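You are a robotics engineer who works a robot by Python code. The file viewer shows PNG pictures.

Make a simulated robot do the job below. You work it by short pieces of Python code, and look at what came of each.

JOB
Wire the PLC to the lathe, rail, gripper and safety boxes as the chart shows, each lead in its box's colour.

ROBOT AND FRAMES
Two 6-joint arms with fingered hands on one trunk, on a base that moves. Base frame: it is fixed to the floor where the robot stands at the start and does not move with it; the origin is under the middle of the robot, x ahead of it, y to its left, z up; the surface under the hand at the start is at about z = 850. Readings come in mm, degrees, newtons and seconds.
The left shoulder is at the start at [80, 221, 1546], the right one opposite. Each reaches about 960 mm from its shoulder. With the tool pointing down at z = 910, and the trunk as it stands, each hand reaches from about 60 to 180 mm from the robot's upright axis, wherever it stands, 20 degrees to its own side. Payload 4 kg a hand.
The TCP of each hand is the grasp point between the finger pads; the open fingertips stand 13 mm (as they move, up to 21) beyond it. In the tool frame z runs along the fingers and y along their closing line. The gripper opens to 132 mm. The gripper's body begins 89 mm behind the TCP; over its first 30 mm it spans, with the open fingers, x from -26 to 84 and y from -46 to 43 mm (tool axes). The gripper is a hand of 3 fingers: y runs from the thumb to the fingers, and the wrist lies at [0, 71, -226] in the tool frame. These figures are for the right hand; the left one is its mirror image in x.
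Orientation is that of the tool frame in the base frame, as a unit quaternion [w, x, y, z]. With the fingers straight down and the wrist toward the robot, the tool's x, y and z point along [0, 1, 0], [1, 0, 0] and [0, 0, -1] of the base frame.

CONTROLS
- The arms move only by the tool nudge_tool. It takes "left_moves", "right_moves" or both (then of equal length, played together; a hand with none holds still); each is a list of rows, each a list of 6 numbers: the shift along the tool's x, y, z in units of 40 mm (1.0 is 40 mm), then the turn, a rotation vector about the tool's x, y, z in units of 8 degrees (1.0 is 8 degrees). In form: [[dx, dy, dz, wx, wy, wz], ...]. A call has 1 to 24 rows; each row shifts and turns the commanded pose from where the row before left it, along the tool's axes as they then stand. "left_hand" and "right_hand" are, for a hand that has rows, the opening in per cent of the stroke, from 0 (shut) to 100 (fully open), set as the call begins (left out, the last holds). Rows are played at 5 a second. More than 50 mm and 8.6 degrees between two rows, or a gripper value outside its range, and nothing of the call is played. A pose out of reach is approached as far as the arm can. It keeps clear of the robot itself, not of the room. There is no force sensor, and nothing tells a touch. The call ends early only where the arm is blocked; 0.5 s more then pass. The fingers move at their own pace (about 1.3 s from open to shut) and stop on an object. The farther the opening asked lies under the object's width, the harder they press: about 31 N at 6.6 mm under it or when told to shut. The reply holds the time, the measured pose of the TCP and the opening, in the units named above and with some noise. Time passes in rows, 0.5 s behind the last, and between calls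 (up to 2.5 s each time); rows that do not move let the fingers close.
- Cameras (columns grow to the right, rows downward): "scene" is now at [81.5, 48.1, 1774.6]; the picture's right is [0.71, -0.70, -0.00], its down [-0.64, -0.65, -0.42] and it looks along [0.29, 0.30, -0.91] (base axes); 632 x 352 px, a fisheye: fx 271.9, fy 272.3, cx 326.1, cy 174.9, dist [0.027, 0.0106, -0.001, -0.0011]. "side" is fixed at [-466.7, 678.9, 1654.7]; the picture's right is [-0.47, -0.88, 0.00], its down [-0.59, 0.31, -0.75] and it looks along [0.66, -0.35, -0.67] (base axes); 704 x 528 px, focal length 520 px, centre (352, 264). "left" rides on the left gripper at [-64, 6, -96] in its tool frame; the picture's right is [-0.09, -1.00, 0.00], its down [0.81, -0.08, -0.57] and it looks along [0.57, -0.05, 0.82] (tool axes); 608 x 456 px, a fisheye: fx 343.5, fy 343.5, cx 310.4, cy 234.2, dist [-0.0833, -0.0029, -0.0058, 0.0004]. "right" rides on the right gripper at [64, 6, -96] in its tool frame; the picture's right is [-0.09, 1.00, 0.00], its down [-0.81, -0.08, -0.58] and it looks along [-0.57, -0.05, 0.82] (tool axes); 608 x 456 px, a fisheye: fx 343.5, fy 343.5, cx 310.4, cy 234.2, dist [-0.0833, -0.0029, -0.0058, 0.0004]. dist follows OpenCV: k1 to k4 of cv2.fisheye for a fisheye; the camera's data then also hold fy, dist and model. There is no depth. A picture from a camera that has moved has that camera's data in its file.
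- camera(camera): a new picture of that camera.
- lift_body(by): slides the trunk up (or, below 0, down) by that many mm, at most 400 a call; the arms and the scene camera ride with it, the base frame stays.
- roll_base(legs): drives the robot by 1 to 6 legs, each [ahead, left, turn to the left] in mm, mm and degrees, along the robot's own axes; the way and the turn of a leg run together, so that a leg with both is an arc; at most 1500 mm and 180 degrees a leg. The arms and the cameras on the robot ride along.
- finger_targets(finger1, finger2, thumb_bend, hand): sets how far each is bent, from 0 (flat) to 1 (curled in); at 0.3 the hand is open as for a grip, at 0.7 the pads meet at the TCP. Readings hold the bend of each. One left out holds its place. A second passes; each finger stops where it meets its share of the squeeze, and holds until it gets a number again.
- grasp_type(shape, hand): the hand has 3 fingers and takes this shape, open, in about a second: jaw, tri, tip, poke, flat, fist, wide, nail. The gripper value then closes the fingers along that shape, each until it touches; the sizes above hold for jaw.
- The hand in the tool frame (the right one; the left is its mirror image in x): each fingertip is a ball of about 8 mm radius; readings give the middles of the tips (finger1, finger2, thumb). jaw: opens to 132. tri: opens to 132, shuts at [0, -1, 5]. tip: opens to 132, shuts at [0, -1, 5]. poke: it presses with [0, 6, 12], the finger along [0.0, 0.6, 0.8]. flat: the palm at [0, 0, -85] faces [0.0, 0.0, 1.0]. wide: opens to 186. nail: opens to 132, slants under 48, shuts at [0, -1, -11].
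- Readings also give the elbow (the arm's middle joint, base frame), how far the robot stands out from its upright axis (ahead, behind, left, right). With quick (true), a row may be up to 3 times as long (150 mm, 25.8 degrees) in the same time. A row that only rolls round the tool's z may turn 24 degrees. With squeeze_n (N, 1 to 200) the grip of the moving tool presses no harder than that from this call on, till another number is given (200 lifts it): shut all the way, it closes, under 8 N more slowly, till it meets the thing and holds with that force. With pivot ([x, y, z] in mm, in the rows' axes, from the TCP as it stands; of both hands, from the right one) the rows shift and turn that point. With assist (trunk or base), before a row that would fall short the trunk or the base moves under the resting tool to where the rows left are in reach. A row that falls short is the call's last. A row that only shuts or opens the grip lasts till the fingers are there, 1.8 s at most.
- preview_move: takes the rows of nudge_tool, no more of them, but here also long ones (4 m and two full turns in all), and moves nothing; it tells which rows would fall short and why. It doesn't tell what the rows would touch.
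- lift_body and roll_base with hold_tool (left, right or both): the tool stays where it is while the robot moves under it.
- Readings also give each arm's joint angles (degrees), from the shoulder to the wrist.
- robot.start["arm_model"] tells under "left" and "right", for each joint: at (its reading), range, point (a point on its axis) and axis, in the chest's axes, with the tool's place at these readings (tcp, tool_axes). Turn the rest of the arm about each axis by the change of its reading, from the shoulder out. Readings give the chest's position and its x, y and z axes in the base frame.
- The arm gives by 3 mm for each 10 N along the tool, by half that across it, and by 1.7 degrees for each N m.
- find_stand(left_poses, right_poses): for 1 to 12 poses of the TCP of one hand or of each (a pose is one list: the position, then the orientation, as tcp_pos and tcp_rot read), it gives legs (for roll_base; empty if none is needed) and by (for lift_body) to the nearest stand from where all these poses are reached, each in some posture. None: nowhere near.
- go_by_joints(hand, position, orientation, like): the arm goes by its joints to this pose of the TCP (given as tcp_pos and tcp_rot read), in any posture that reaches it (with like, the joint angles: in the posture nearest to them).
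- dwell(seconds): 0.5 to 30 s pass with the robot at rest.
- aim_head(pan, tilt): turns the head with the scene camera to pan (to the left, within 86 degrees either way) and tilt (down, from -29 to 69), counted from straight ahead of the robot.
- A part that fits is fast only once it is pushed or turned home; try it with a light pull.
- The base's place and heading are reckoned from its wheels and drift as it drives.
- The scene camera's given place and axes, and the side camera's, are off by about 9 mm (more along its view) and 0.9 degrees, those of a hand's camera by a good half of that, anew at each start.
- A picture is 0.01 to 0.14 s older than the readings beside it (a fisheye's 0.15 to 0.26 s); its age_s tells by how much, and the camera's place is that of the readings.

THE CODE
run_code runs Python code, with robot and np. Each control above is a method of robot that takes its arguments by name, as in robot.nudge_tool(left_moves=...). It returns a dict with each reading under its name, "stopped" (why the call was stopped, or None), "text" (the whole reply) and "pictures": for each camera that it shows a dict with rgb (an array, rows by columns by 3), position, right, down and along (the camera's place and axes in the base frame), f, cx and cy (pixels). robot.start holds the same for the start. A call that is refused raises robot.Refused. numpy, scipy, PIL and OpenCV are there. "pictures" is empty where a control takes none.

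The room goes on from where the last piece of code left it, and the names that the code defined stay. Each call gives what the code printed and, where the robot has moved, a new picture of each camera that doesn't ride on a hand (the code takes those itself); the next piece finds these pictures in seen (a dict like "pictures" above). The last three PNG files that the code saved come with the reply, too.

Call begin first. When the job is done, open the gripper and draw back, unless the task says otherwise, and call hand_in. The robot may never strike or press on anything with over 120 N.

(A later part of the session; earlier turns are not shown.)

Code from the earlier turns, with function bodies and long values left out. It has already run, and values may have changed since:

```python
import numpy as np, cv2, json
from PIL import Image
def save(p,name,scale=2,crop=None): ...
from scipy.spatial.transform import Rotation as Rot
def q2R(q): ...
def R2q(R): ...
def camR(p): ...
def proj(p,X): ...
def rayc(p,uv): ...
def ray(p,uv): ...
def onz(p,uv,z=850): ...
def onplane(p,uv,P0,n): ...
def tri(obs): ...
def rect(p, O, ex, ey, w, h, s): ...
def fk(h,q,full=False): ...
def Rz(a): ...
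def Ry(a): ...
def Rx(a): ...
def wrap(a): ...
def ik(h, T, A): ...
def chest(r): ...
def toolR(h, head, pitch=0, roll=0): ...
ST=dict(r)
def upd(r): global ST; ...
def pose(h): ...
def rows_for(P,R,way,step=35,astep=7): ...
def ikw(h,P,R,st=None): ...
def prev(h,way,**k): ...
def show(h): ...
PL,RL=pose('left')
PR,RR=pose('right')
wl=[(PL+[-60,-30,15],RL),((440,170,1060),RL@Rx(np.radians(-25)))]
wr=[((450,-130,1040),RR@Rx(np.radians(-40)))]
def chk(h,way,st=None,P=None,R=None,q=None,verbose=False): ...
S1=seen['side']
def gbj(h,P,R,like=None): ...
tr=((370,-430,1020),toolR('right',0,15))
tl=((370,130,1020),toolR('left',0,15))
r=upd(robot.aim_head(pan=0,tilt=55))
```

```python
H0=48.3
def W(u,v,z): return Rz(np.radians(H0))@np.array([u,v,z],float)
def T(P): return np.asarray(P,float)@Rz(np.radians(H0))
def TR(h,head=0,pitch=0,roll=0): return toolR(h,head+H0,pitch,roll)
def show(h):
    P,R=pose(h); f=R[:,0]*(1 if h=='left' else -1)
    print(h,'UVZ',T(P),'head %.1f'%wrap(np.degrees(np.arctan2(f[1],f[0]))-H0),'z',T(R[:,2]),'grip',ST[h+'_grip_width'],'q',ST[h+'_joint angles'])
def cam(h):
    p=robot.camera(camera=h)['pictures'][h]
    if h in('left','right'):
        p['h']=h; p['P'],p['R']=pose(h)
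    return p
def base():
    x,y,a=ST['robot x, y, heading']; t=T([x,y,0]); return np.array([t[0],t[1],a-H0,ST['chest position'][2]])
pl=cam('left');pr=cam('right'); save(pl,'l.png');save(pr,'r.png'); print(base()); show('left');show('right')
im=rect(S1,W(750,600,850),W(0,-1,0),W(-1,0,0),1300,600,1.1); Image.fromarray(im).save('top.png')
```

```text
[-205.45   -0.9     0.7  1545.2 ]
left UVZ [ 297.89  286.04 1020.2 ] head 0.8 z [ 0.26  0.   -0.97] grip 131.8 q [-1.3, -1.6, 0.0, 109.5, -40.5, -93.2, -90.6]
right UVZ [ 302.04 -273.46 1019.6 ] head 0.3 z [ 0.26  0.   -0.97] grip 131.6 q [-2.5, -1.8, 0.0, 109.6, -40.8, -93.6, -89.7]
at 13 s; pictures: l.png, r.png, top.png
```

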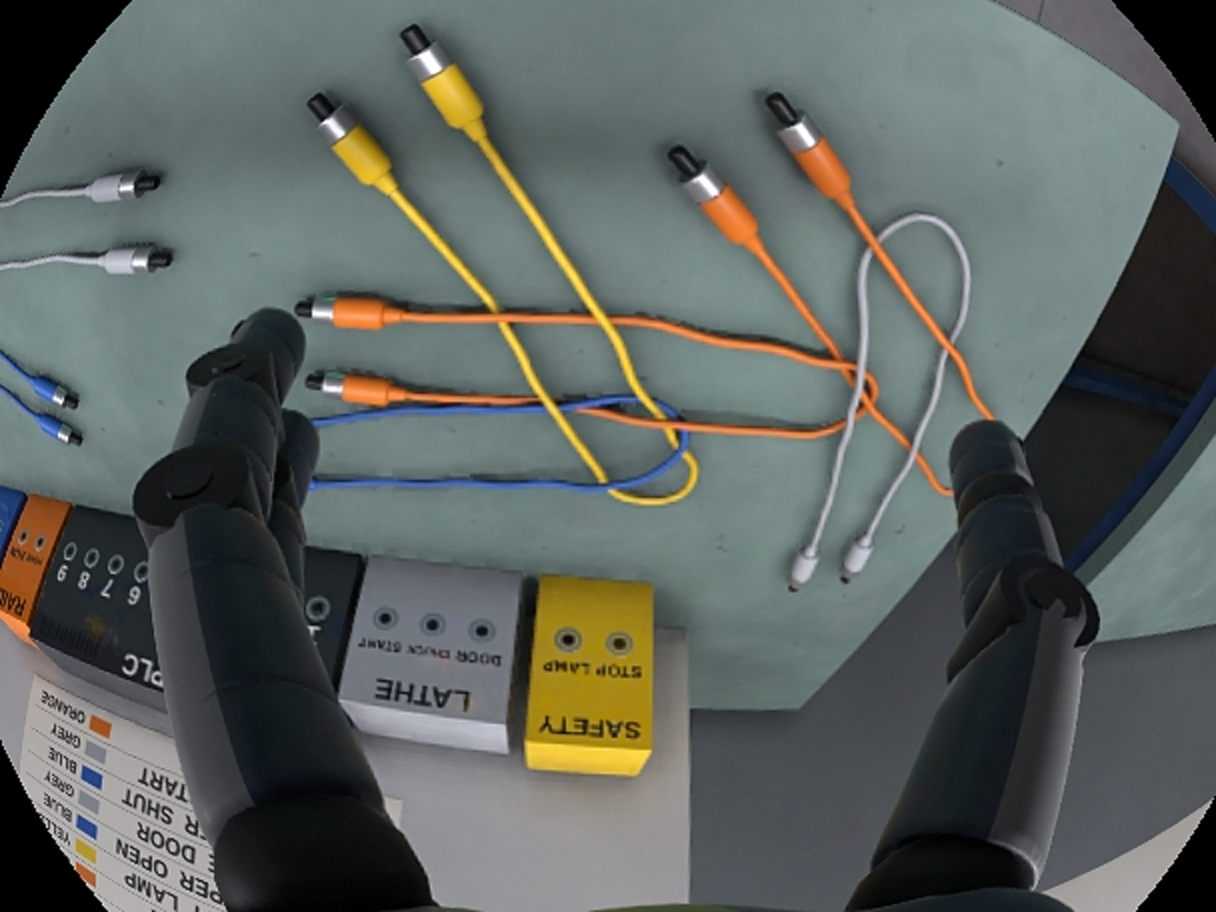

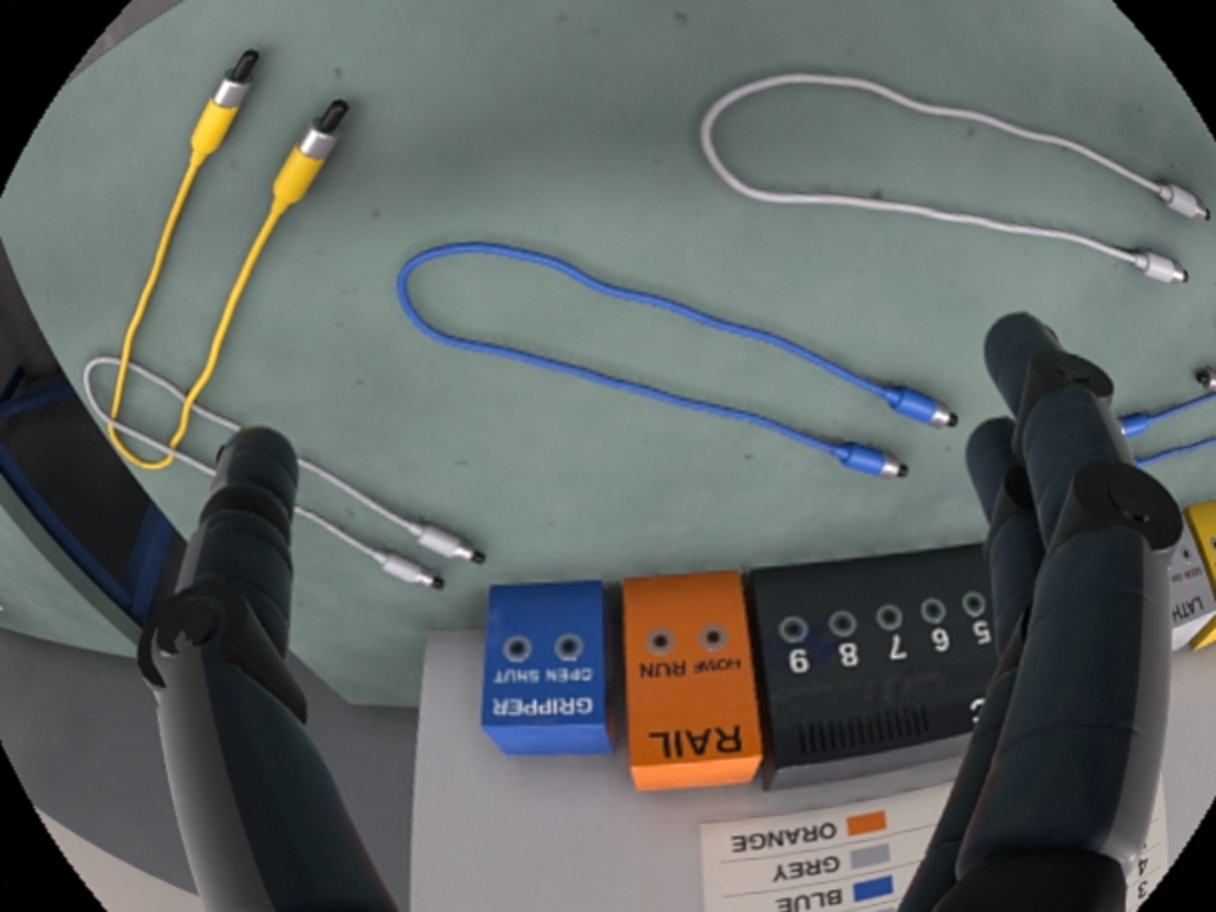

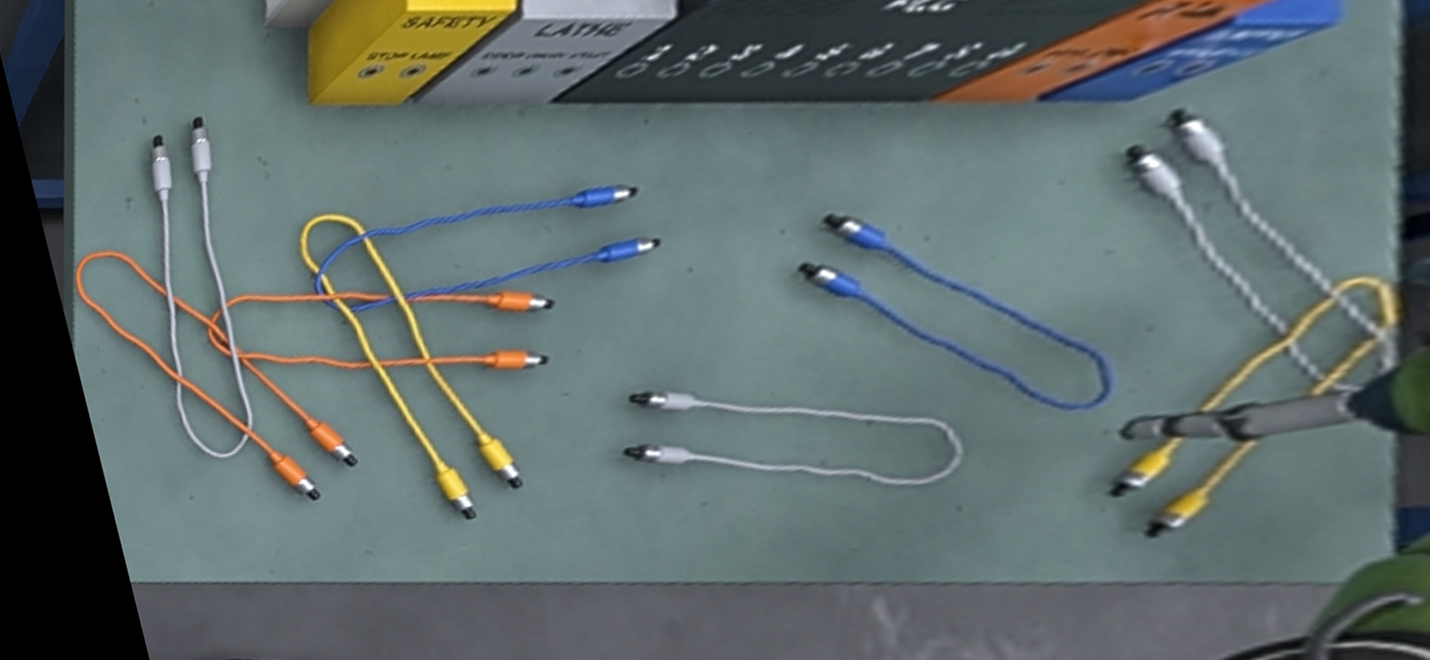

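```python
r=upd(robot.roll_base(legs=[[185,-35,-0.7]])); print(base())
D=[];E=[]
for i in range(8):
    upd(robot.dwell(seconds=0.5)); p=cam('right')
    D.append(np.r_[p['P'],np.degrees(Rot.from_matrix(p['R']@TR('right',0,15).T).as_rotvec())])
    E.append(np.r_[p['position'],np.degrees(Rot.from_matrix(camR(p).T@camR(pr)).as_rotvec())])
print(np.array(D));print(np.array(E)); print(np.std(D,0),np.std(E,0))
print(robot.camera(camera='right')['text'])
show('left');show('right')
```

```text
[ -13.1   -35.65   -0.3  1545.  ]
[[ 558.7   153.4  1018.8     0.25    0.02   -0.42]
 [ 558.4   153.2  1018.9     0.25    0.02   -0.42]
 [ 558.3   153.1  1019.1     0.25    0.02   -0.42]
 [ 558.3   153.1  1019.      0.25    0.02   -0.42]
 [ 558.3   153.1  1019.      0.25    0.02   -0.42]
 [ 558.3   153.1  1019.      0.25    0.02   -0.42]
 [ 558.3   153.1  1019.      0.25    0.02   -0.42]
 [ 558.3   153.1  1019.      0.25    0.02   -0.42]]
[[ 495.8    94.   1096.5    -0.05   -0.03   -0.8 ]
 [ 495.6    93.8  1096.5    -0.06   -0.03   -0.8 ]
 [ 495.4    93.6  1096.7    -0.04   -0.04   -0.8 ]
 [ 495.5    93.7  1096.7    -0.05   -0.04   -0.8 ]
 [ 495.5    93.7  1096.6    -0.05   -0.04   -0.8 ]
 [ 495.5    93.7  1096.6    -0.05   -0.04   -0.8 ]
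 [ 495.5    93.7  1096.6    -0.05   -0.04   -0.8 ]
 [ 495.5    93.7  1096.6    -0.05   -0.04   -0.8 ]]
[0.13 0.1  0.08 0.   0.   0.  ] [0.11 0.11 0.07 0.   0.01 0.  ]
taken
left UVZ [ 487.86  244.35 1019.2 ] head 0.1 z [ 0.26  0.   -0.97] grip 131.8 q [-1.3, -1.6, 0.0, 109.5, -40.5, -93.2, -90.6]
right UVZ [ 485.71 -315.   1019.  ] head -0.5 z [ 0.26  0.   -0.97] grip 131.6 q [-2.5, -1.8, 0.0, 109.6, -40.8, -93.6, -89.7]
at 20 s; pictures: scene, side
```

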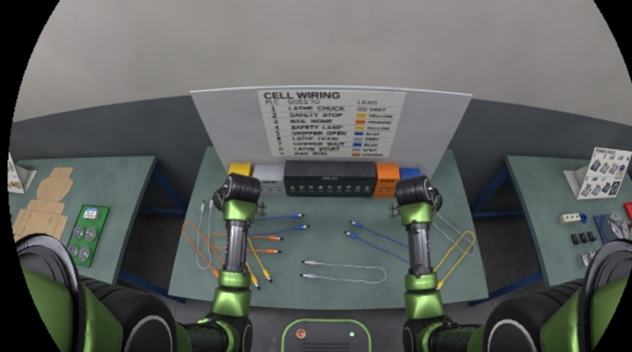

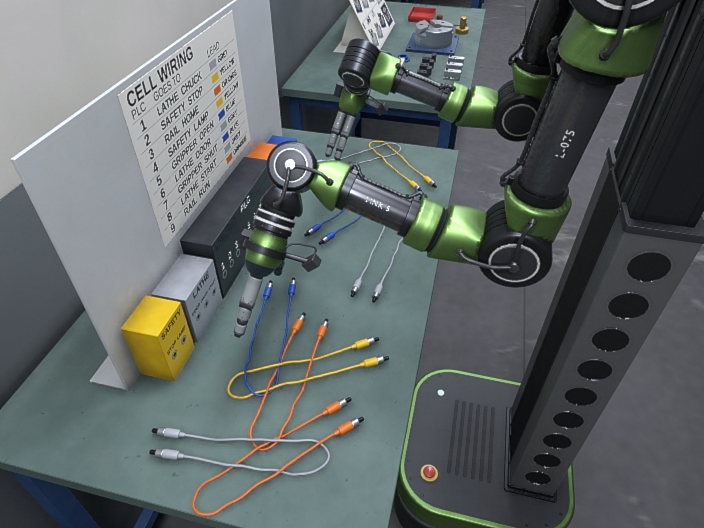

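```python
def mv(h,way,step=35,astep=7,grip=None,force=False,**kw):
    if isinstance(way,tuple): way=[way]
    m,j,q=chk(h,way)
    if (m<0.5 or j>25) and not force: raise RuntimeError(f'path bad margin {m} jump {j} {q}')
    rows=rows_for(*pose(h),way,step,astep); r=None
    for i in range(0,len(rows),24):
        a={h+'_moves':rows[i:i+24]}
        if grip is not None and i==0: a[h+'_hand']=grip
        r=upd(robot.nudge_tool(**a,**kw))
        if r['stopped']: print(r['text']); raise RuntimeError('stopped')
    return r
def rest(s=0.5): return upd(robot.dwell(seconds=s))
CAL={'left':[pl],'right':[pr]}
CAL={'left':[],'right':[]}
poses=[(490,300,1010,0,15,0),(520,310,940,0,10,0),(520,200,930,0,0,0),(500,120,940,-25,10,0),(480,100,950,20,25,10),(520,130,960,0,20,-15),(470,220,940,-30,5,10),(500,260,930,30,15,0),(460,200,990,5,30,15),(540,220,935,0,5,0),(430,200,930,0,0,-10),(480,300,1010,0,15,0)]
for h in('right','left'):
    s=1 if h=='left' else -1
    for (u,v,z,hd,pi,ro) in poses:
        w=(W(u,s*v-40,z),TR(h,s*hd,pi,ro))
        try: mv(h,w)
        except RuntimeError as e: print(h,u,v,e); continue
        rest(); p=cam(h); CAL[h].append(p)
        print(h,T(p['P']-w[0]),np.degrees(Rot.from_matrix(w[1].T@p['R']).as_rotvec()))
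def mosaic(ims,n,name,scale=1):
    ims=[np.asarray(i['rgb'] if isinstance(i,dict) else i).astype(np.uint8) for i in ims]
    hh=max(i.shape[0] for i in ims); ww=max(i.shape[1] for i in ims)
    ims=[np.pad(i,((0,hh-i.shape[0]),(0,ww-i.shape[1]),(0,0))) for i in ims]
    while len(ims)%n: ims.append(np.zeros_like(ims[0]))
    save(np.vstack([np.hstack(ims[i:i+n]) for i in range(0,len(ims),n)]),name,scale)
mosaic(CAL['right'],4,'r.png',0.7); mosaic(CAL['left'],4,'l.png',0.7)
```

```text
right [-0.47 -0.79  1.6 ] [ 0.12 -0.18 -0.09]
right [ 0.5   0.91 -0.2 ] [-0.08  0.04 -0.19]
right [-0.6   0.83 -1.3 ] [0.31 0.14 0.29]
right [-0.29 -1.76  1.7 ] [ 0.07 -0.26  0.2 ]
right 480 100 path bad margin -1.5 jump 3.8 [ -34.2    11.11    0.     77.55  -48.67 -116.52  -35.78]
right [ 0.83 -0.27 -1.  ] [-0.02  0.13 -0.37]
right [-0.07  0.59 -0.6 ] [ 0.02 -0.03  0.09]
right [0.31 1.23 0.4 ] [ 0.16  0.13 -0.17]
right [0.12 0.77 0.9 ] [ 0.04 -0.1   0.61]
right [ 1.27 -0.41  0.2 ] [-0.27  0.24 -0.41]
right [-1.39  2.16 -0.2 ] [ 0.19  0.01 -0.04]
right [-1.68 -2.34 -0.8 ] [-0.2   0.15  0.52]
left [ 0.24 -1.34  0.2 ] [ 0.02 -0.13 -0.07]
left [ 0.53  0.51 -0.8 ] [ 0.14  0.37 -0.08]
left [-0.24  0.13 -0.3 ] [ 0.09 -0.21  0.14]
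left [0.11 2.22 0.9 ] [-0.21  0.03  0.12]
left 480 100 path bad margin -1.7 jump 3.2 [ -33.99   11.03    0.     77.49  -48.42 -116.71  -35.38]
left [-0.41 -0.33 -0.4 ] [ 0.35 -0.07  0.18]
left [-0.43  0.24 -0.2 ] [-0.48  0.24 -0.27]
left [ 1.34 -1.01 -0.3 ] [0.03 0.02 0.33]
left [-1.04 -0.47  1.3 ] [ 0.25 -0.04 -0.27]
left [ 0.08  0.78 -1.3 ] [ 0.12  0.33 -0.05]
left [ 0.79 -1.32  0.  ] [-0.12 -0.13 -0.06]
left [-1.36  0.11  2.3 ] [-0.04 -0.29 -0.03]
at 63 s; pictures: scene, side, r.png, l.png
```

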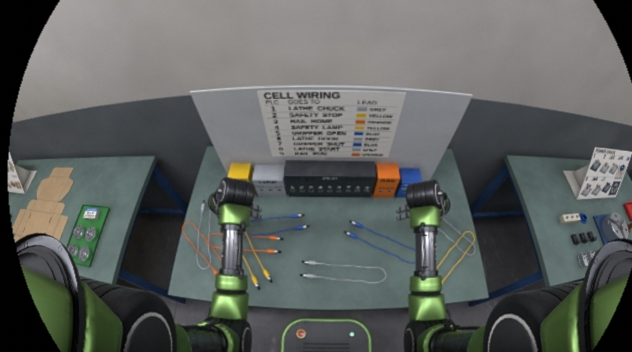

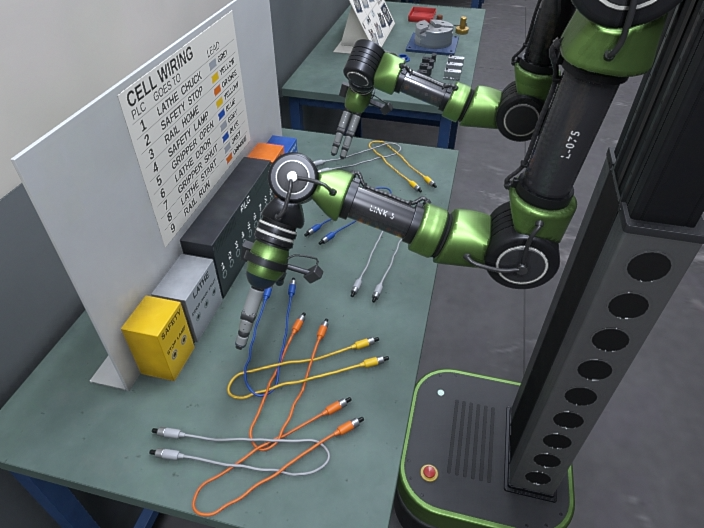

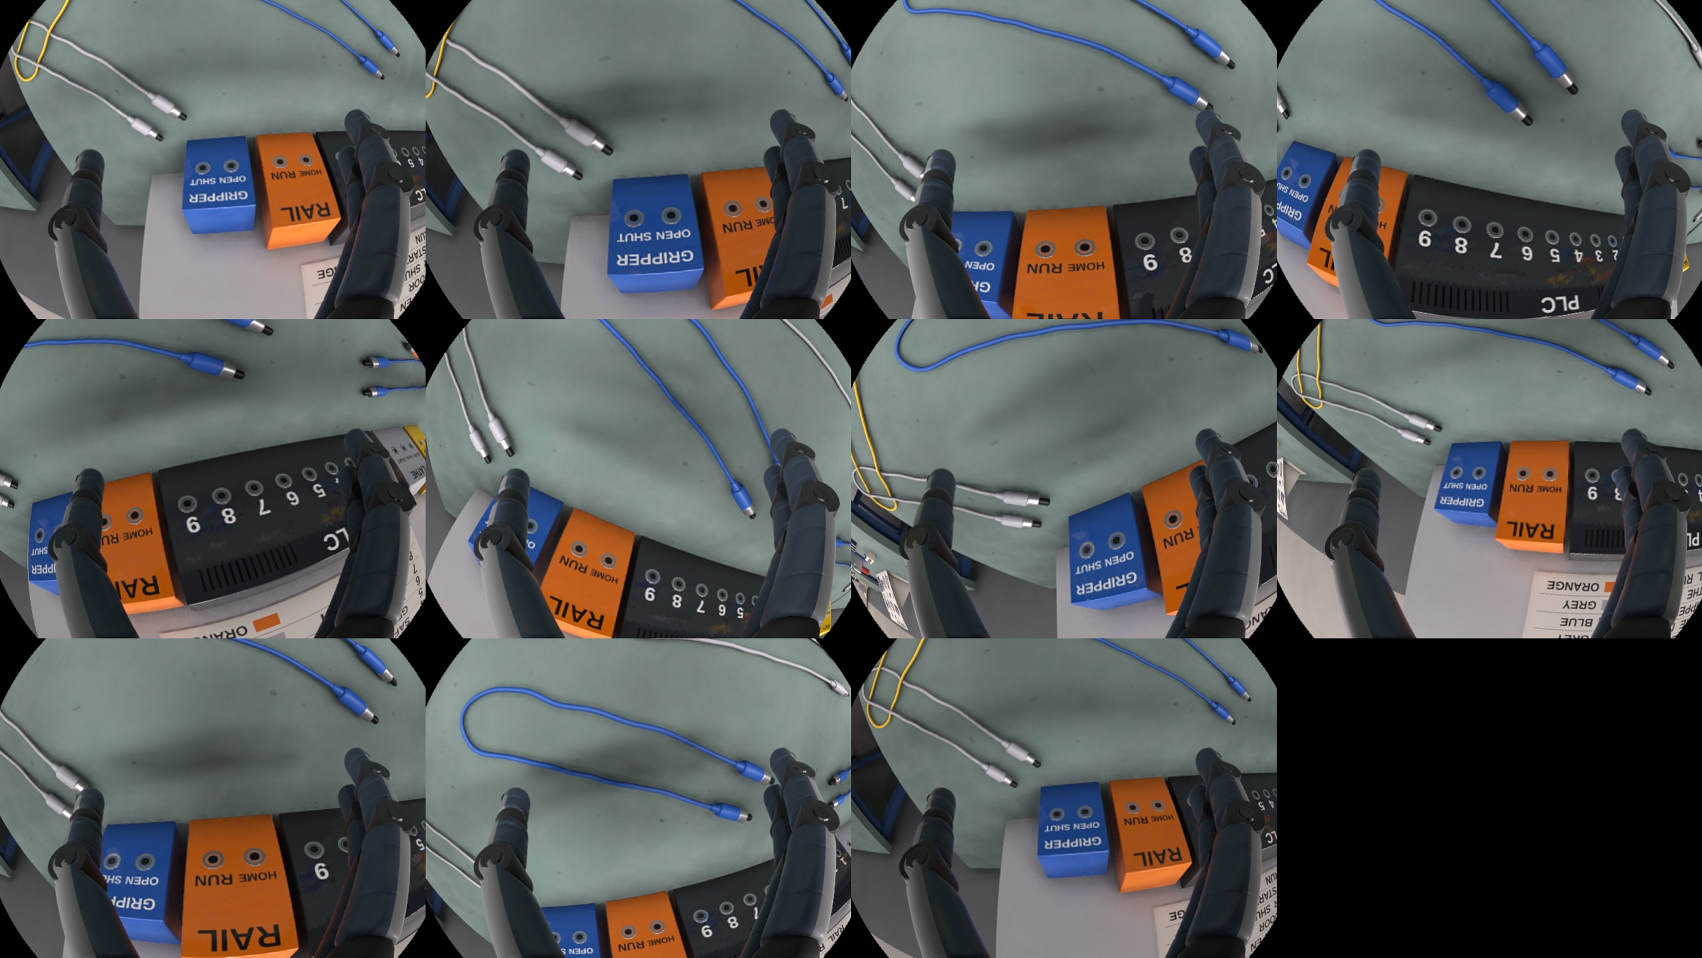

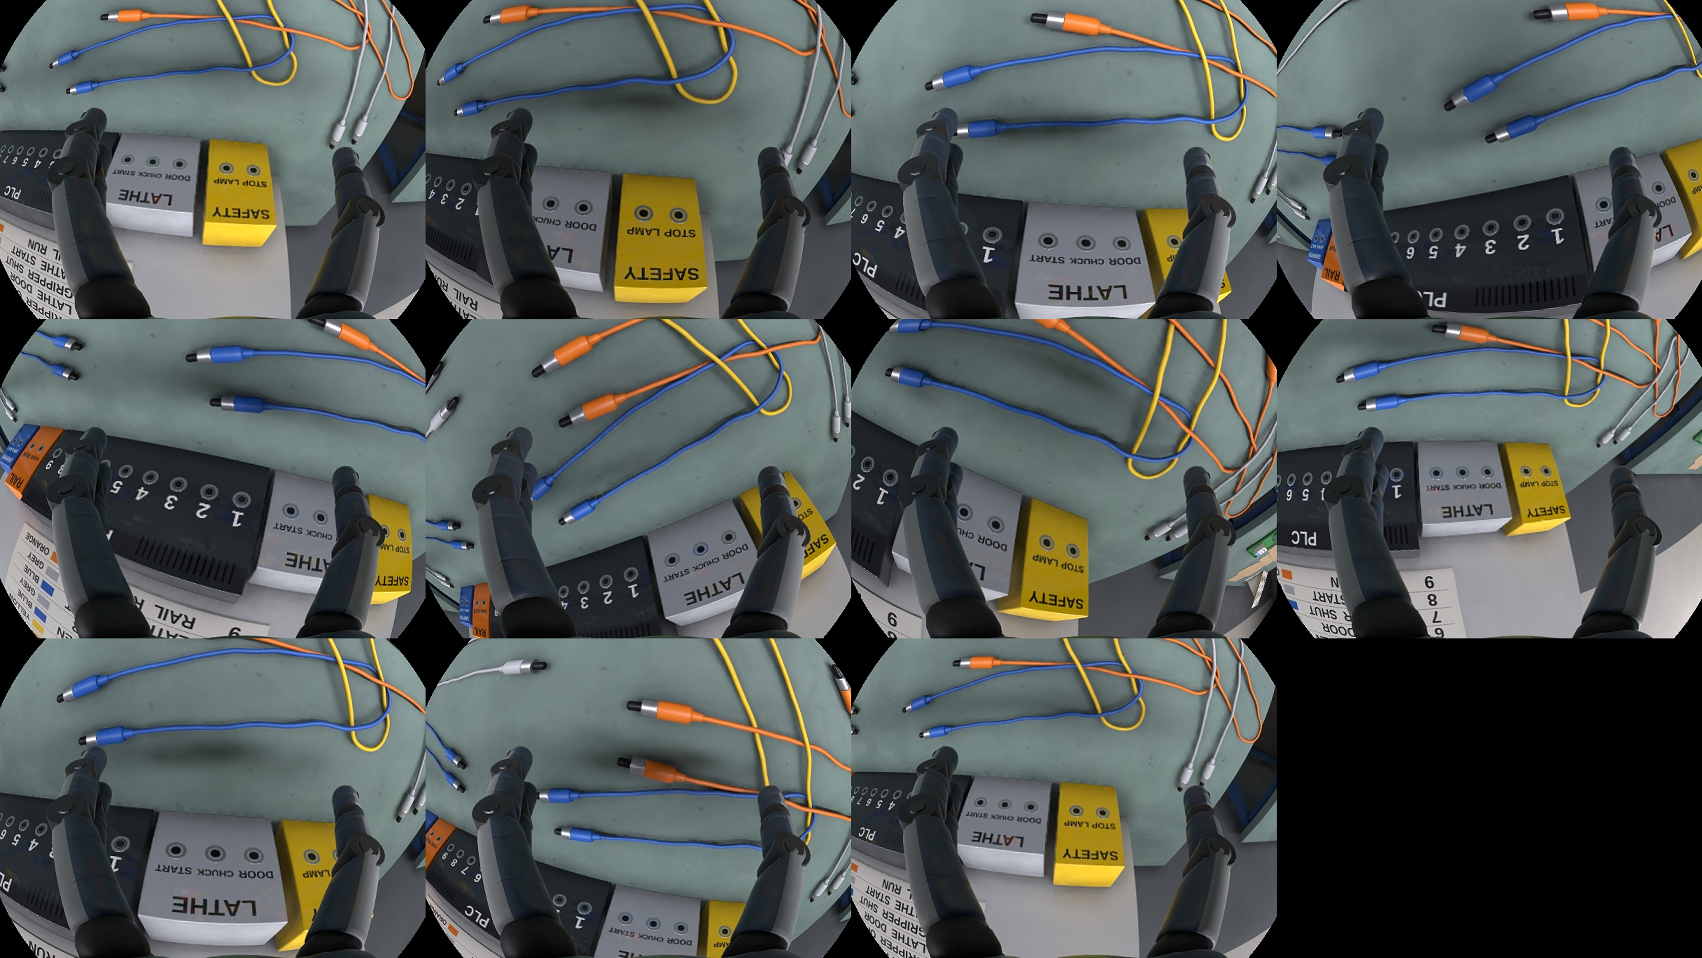

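```python
def front(p,U=630,v0=340,v1=-420,z1=990,z0=840,s=2):
    return rect(p,W(U,v0,z1),W(0,-1,0),W(0,0,-1),v0-v1,z1-z0,s)
mosaic([front(CAL['right'][i]) for i in (0,3,4,7)]+[front(CAL['left'][i]) for i in (0,3)],1,'a.png',1)
mosaic([front(CAL['right'][8],v0=-200,v1=-330,z1=920,z0=860,s=10),front(CAL['left'][8],v0=240,v1=110,z1=920,z0=860,s=10)],1,'b.png',1)
```

```text
at 63 s; pictures: a.png, b.png
```

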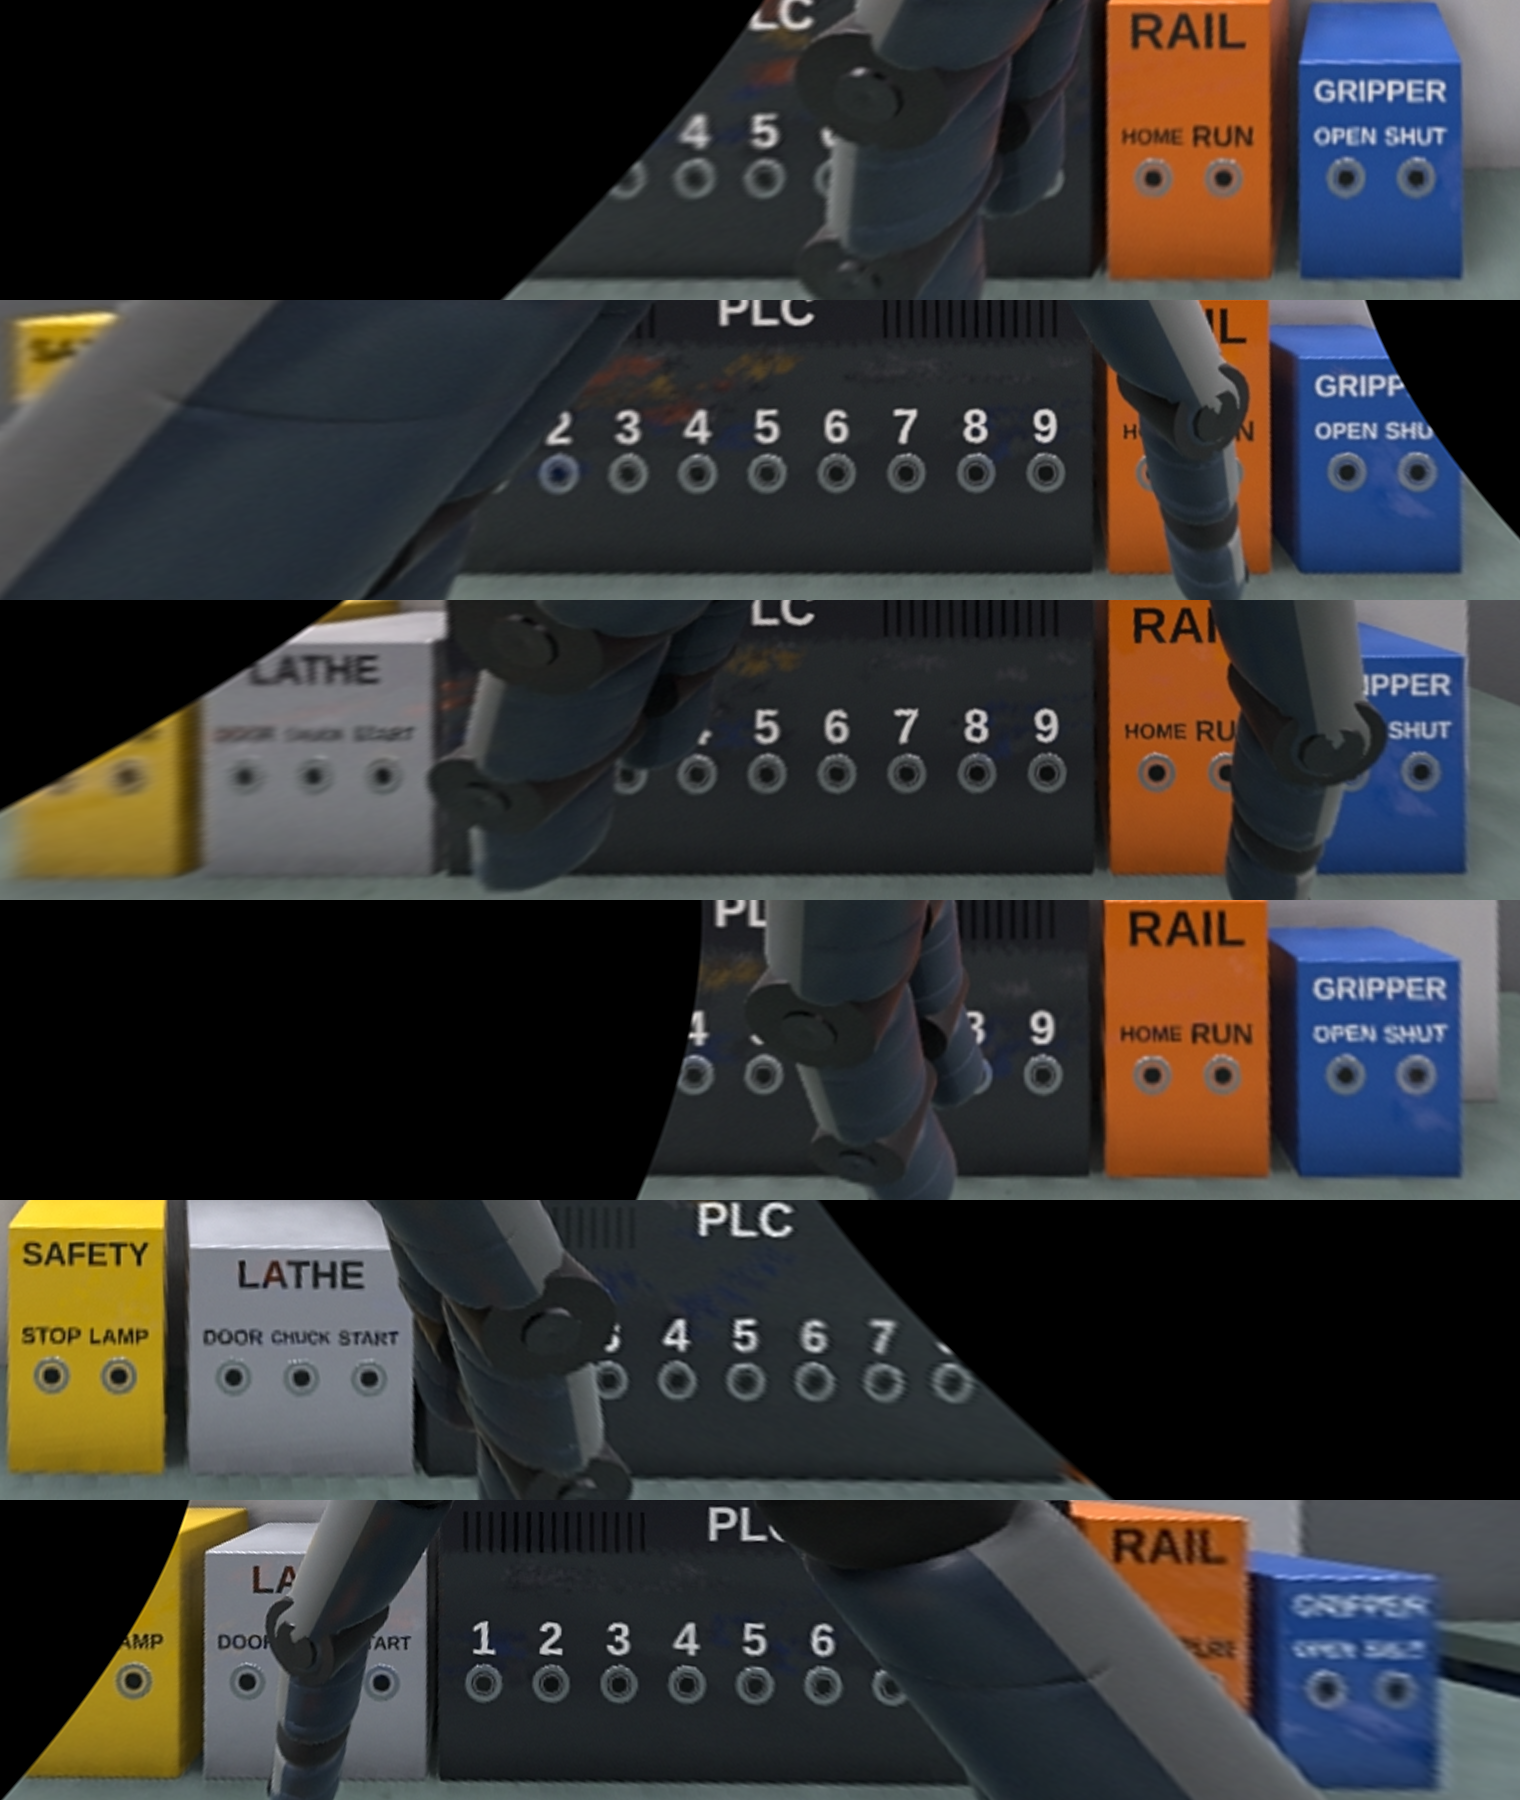

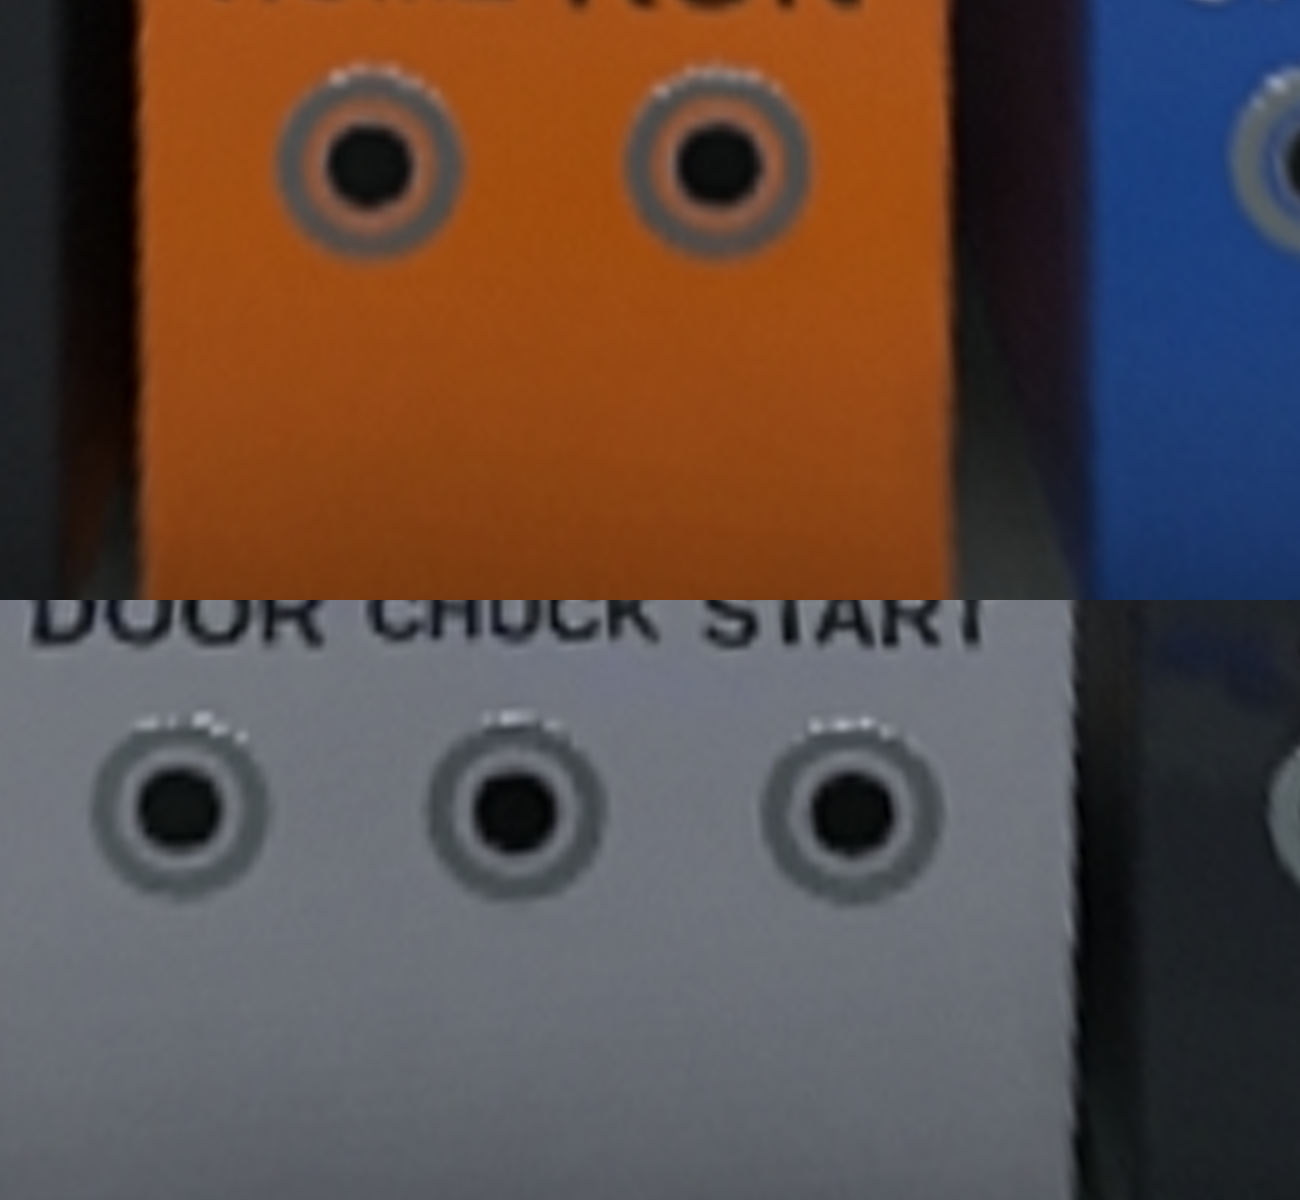

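```python
from scipy.optimize import least_squares
NAMES=['STOP','LAMP','DOOR','CHUCK','START']+[str(i) for i in range(1,10)]+['HOME','RUN','OPEN','SHUT']
V0=[311,277,220,186,152]+[96-34.5*i for i in range(9)]+[-236,-270,-332,-367]
SOCK={n:np.array([630,v,901.]) for n,v in zip(NAMES,V0)}
def ringfind(p,X,ey,ez,search=9,s=4,rmax=10.5):
    # X world; returns world point on the plane, score
    half=search+rmax+1
    im=rect(p,X-ey*half-ez*half,ey,ez,2*half,2*half,s).astype(np.float32)
    n=int(rmax*s)+1; yy,xx=np.mgrid[-n:n+1,-n:n+1]; rr=np.hypot(xx,yy)/s
    full=np.clip((rmax-rr)*s,0,1).astype(np.float32); N=full.sum()
    m=cv2.filter2D(im,-1,full)/N; tot=(cv2.filter2D(im*im,-1,full)/N-m*m).sum(2)
    ex=0; ms=[]
    for r0 in np.arange(0.5,rmax,0.6):
        k=(np.clip(1-abs(np.maximum(rr,0.5)-r0)/0.6,0,1)*full).astype(np.float32); nk=k.sum()
        mk=cv2.filter2D(im,-1,k)/nk; ex=ex+((mk-m)**2).sum(2)*nk/N; ms.append(mk.mean(2))
    sc=ex/(tot+30); sc[ms[2]>m.mean(2)-3]=0
    b=n+1; sc[:b]=0;sc[-b:]=0;sc[:,:b]=0;sc[:,-b:]=0
    j,i=np.unravel_index(sc.argmax(),sc.shape)
    if sc[j,i]<=0 or min(sc[j,i-1],sc[j,i+1],sc[j-1,i],sc[j+1,i])<=0: return X,0
    di=0.5*(sc[j,i-1]-sc[j,i+1])/(sc[j,i-1]-2*sc[j,i]+sc[j,i+1]); dj=0.5*(sc[j-1,i]-sc[j+1,i])/(sc[j-1,i]-2*sc[j,i]+sc[j+1,i])
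    return X+ey*((i+di)/s-half)+ez*((j+dj)/s-half),float(sc[j,i])
def detect(p,search=9,thr=0.6,S=None,maxd=420):
    out={}
    for n,X in (S or SOCK).items():
        Xw=W(*X); uv=proj(p,Xw[None])[0]
        if not(15<uv[0]<593 and 15<uv[1]<441) or np.linalg.norm(Xw-p['position'])>maxd: continue
        Y,sc=ringfind(p,Xw,W(0,-1,0),W(0,0,-1),search)
        if sc>thr: out[n]=(proj(p,Y[None])[0],sc)
    return out
OBS={h:[detect(p) for p in CAL[h]] for h in CAL}
for h in OBS:
    for o in OBS[h]: print(h,{k:round(v[1],2) for k,v in o.items()})
HE={'left':np.zeros(6),'right':np.zeros(6)}
def corr(p,he=None):
    if he is None: he=HE[p['h']]
    raw=p.get('raw') or (p['position'],camR(p))
    Rc=raw[1]; R2=Rot.from_rotvec(np.radians(he[3:])).as_matrix().T@Rc
    return {**p,'raw':raw,'position':raw[0]+he[:3]@Rc,'right':R2[0],'down':R2[1],'along':R2[2]}
def ba(h):
    names=[n for n in NAMES if sum(n in o for o in OBS[h])>=2]
    def res(x):
        he=x[:6]; S=dict(zip(names,x[6:].reshape(-1,3))); r=[]
        for p,o in zip(CAL[h],OBS[h]):
            pc=corr(p,he)
            for n,(uv,sc) in o.items():
                if n in S: r+=list(proj(pc,W(*S[n])[None])[0]-uv)
        return np.r_[r,he[:3]/10,he[3:]/1]
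    s=least_squares(res,np.r_[np.zeros(6),np.ravel([SOCK[n] for n in names])],loss='soft_l1')
    cov=np.linalg.inv(s.jac.T@s.jac)
    print(h,'he',s.x[:6],'sd/px',np.sqrt(np.diag(cov))[:6],'rms',s.fun[:-6].std())
    for n,X in zip(names,s.x[6:].reshape(-1,3)): print(n,X,sum(n in o for o in OBS[h]))
    k=0
    for o in OBS[h]:
        m=sum(n in names for n in o); rr=s.fun[k:k+2*m].reshape(-1,2); k+=2*m; print(rr.mean(0),rr.std(0))
    return s
sr=ba('right'); sl=ba('left')
```

```text
left {'STOP': 0.89, 'LAMP': 0.89, 'DOOR': 0.93, 'CHUCK': 0.9, 'START': 0.91, '3': 0.75, '4': 0.83, '5': 0.81}
left {'STOP': 0.88, 'LAMP': 0.87, 'DOOR': 0.9, 'CHUCK': 0.89, '2': 0.75, '3': 0.77}
left {'LAMP': 0.72, 'DOOR': 0.9, 'CHUCK': 0.9, 'START': 0.9, '1': 0.74, '5': 0.74, '6': 0.75}
left {'DOOR': 0.89, 'START': 0.87, '1': 0.78, '2': 0.8, '3': 0.78, '4': 0.79, '5': 0.78, '6': 0.79}
left {'STOP': 0.88, 'CHUCK': 0.91, 'START': 0.91, '1': 0.81, '2': 0.8, '3': 0.79, '4': 0.81, '5': 0.76, '9': 0.85, 'HOME': 0.89}
left {'DOOR': 0.91, 'CHUCK': 0.9, 'START': 0.91, '1': 0.81, '2': 0.77, '3': 0.8, '4': 0.78}
left {'STOP': 0.9, 'LAMP': 0.88, 'DOOR': 0.89, 'CHUCK': 0.7, '1': 0.73, '2': 0.74}
left {'STOP': 0.89, 'LAMP': 0.84, 'DOOR': 0.88, 'CHUCK': 0.91, 'START': 0.88, '1': 0.79, '4': 0.78, '5': 0.8, '6': 0.76}
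left {'LAMP': 0.9, 'DOOR': 0.89, 'CHUCK': 0.91, 'START': 0.89, '1': 0.76}
left {'LAMP': 0.86, 'DOOR': 0.87, 'CHUCK': 0.9, 'START': 0.88, '1': 0.74, '2': 0.77, '7': 0.81}
left {'STOP': 0.89, 'LAMP': 0.89, 'DOOR': 0.93, 'CHUCK': 0.92, 'START': 0.91, '4': 0.84}
right {'5': 0.85, 'HOME': 0.9, 'RUN': 0.89, 'OPEN': 0.87, 'SHUT': 0.85}
right {'HOME': 0.89, 'RUN': 0.88, 'OPEN': 0.84, 'SHUT': 0.85}
right {'8': 0.8, '9': 0.78, 'HOME': 0.86, 'RUN': 0.87, 'OPEN': 0.88}
right {'2': 0.86, '3': 0.84, '4': 0.84, '5': 0.81, '6': 0.84, '7': 0.8, '8': 0.79, '9': 0.79, 'OPEN': 0.87, 'SHUT': 0.87}
right {'START': 0.92, '4': 0.81, '5': 0.78, '6': 0.83, '7': 0.78, '8': 0.83, '9': 0.82, 'HOME': 0.87, 'SHUT': 0.88}
right {'5': 0.81, '6': 0.82, '7': 0.84, '8': 0.8, '9': 0.81, 'HOME': 0.89, 'RUN': 0.87}
right {'RUN': 0.85, 'OPEN': 0.85, 'SHUT': 0.9}
right {'5': 0.8, '9': 0.81, 'HOME': 0.86, 'RUN': 0.88, 'OPEN': 0.88, 'SHUT': 0.9}
right {'9': 0.79, 'HOME': 0.87, 'RUN': 0.86, 'OPEN': 0.85, 'SHUT': 0.84}
right {'7': 0.85, '8': 0.82, '9': 0.77, 'HOME': 0.86, 'RUN': 0.87, 'OPEN': 0.87}
right {'HOME': 0.91, 'RUN': 0.9, 'OPEN': 0.9, 'SHUT': 0.88}
right he [-2.01 -1.27  3.37 -0.06  0.07  0.23] sd/px [0.96 0.99 0.67 0.2  0.17 0.11] rms 0.4917601967463232
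4 [625.75 -15.56 904.73] 2
5 [632.23 -44.65 900.89] 5
6 [634.58 -78.06 899.35] 3
7 [ 632.93 -114.01  900.38] 4
8 [ 632.7  -149.13  900.45] 5
9 [ 632.36 -184.21  900.54] 7
HOME [ 631.51 -238.87  900.48] 9
RUN [ 631.53 -273.84  900.34] 9
OPEN [ 631.5  -334.96  900.49] 9
SHUT [ 630.78 -369.9   900.81] 8
[-0.16  1.36] [0.24 0.18]
[ 0.15 -0.93] [0.04 0.03]
[-0.44 -0.08] [0.25 0.06]
[-0.14 -0.06] [0.29 0.14]
[0.02 0.06] [0.18 0.16]
[0.19 0.22] [0.15 0.1 ]
[0.09 0.  ] [0.09 0.03]
[-0.16 -0.72] [0.24 0.21]
[0.01 0.55] [0.25 0.14]
[-0.   -0.76] [0.28 0.11]
[0.62 0.48] [0.16 0.09]
left he [-3.86  2.95 -7.27 -0.07  0.07  0.09] sd/px [0.93 0.86 0.57 0.14 0.17 0.08] rms 0.5250742526555096
STOP [635.74 313.28 901.86] 6
LAMP [635.53 278.26 901.59] 8
DOOR [634.95 218.72 901.33] 10
CHUCK [634.72 183.64 901.14] 10
START [635.17 148.61 900.61] 9
1 [635.15  95.3  900.61] 8
2 [633.23  60.61 901.39] 6
3 [633.31  25.47 901.15] 5
4 [633.05  -9.5  901.08] 6
5 [631.81 -43.8  901.62] 5
6 [630.11 -77.34 902.47] 3
[-0.03 -0.38] [0.23 0.11]
[0.39 0.19] [0.23 0.06]
[0.79 0.06] [0.45 0.17]
[-0.12 -0.15] [0.1  0.12]
[-0.03 -0.06] [0.11 0.18]
[0.06 0.47] [0.28 0.25]
[0.09 0.27] [0.18 0.08]
[ 0.13 -0.34] [0.09 0.15]
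[-2.23 -0.24] [0.19 0.09]
[-0.35  0.24] [0.05 0.17]
[-0.01  0.21] [0.21 0.1 ]
at 63 s; pictures: none, as the robot has not moved
```

```python
GR=[['STOP','LAMP'],['DOOR','CHUCK','START'],[str(i) for i in range(1,10)],['HOME','RUN'],['OPEN','SHUT']]
ALL=[(p,o) for h in('left','right') for p,o in zip(CAL[h],OBS[h])]
def pert(p,d):
    # small error of the hand's pose: shift (world) and turn about the TCP
    Rd=Rot.from_rotvec(np.radians(d[3:])).as_matrix(); R2=camR(p)@Rd.T
    return {**p,'position':p['P']+d[:3]+Rd@(p['position']-p['P']),'right':R2[0],'down':R2[1],'along':R2[2]}
def struct(x):
    S={}
    for g,v in zip(GR,x[4:9]):
        for i,n in enumerate(g): vv=v-x[3]*i; S[n]=np.array([x[0]+x[1]*vv/1000,vv,x[2]])
    return S
def res(x):
    he={'left':x[:6],'right':x[6:12]}; S=struct(x[12:21]); r=[]
    for k,(p,o) in enumerate(ALL):
        pc=pert(corr(p,he[p['h']]),x[21+6*k:27+6*k])
        r+=list((proj(pc,np.array([W(*S[n]) for n in o]))-np.array([v[0] for v in o.values()])).ravel()/0.2)
    d=x[21:].reshape(-1,6)/np.array([.4,.4,.4,.1,.1,.1])
    return np.r_[r,d.ravel(),x[:12]/np.array([4,4,4,.4,.4,.4]*2)]
x0=np.r_[sl.x[:6],sr.x[:6],633,7,901,35,313.3,218.6,95.3,-238.9,-335,np.zeros(6*len(ALL))]
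s=least_squares(res,x0,loss='soft_l1'); sd=np.sqrt(np.diag(np.linalg.inv(s.jac.T@s.jac)))
print(s.x[:21]);print(sd[:21]); print(s.fun[:-6*len(ALL)-12].std()); print(s.x[21:].reshape(-1,6).std(0))
HE={'left':s.x[:6].copy(),'right':s.x[6:12].copy()}; BA=s
CP=[pert(corr(p),s.x[21+6*k:27+6*k]) for k,(p,o) in enumerate(ALL)]
def top(p,u1,u0,v1,v0,z=851,s=2): return rect(p,W(u1,v1,z),W(0,-1,0),W(-1,0,0),v1-v0,u1-u0,s)
mosaic([front(CP[i],U=632,v0=-200,v1=-400,z1=920,z0=840,s=4) for i in (11,12,13,18,19,20)],2,'a.png')
mosaic([top(CP[i],560,470,-80,-200,z=859,s=6) for i in (14,15,16,18,19,13)],2,'b.png')
```

```text
[  -2.84    2.39   -6.58    0.02   -0.02   -0.04   -1.88   -1.75    3.46   -0.09    0.08    0.28  633.21    6.46  900.17   35.04  313.95  219.3
   96.17 -238.68 -334.84]
[0.59 0.71 0.61 0.12 0.07 0.06 0.59 0.68 0.62 0.12 0.08 0.06 0.54 1.32 0.74 0.05 0.75 0.65 0.57 0.57 0.65]
0.573924148320116
[0.39 0.35 0.37 0.05 0.05 0.04]
at 63 s; pictures: a.png, b.png
```

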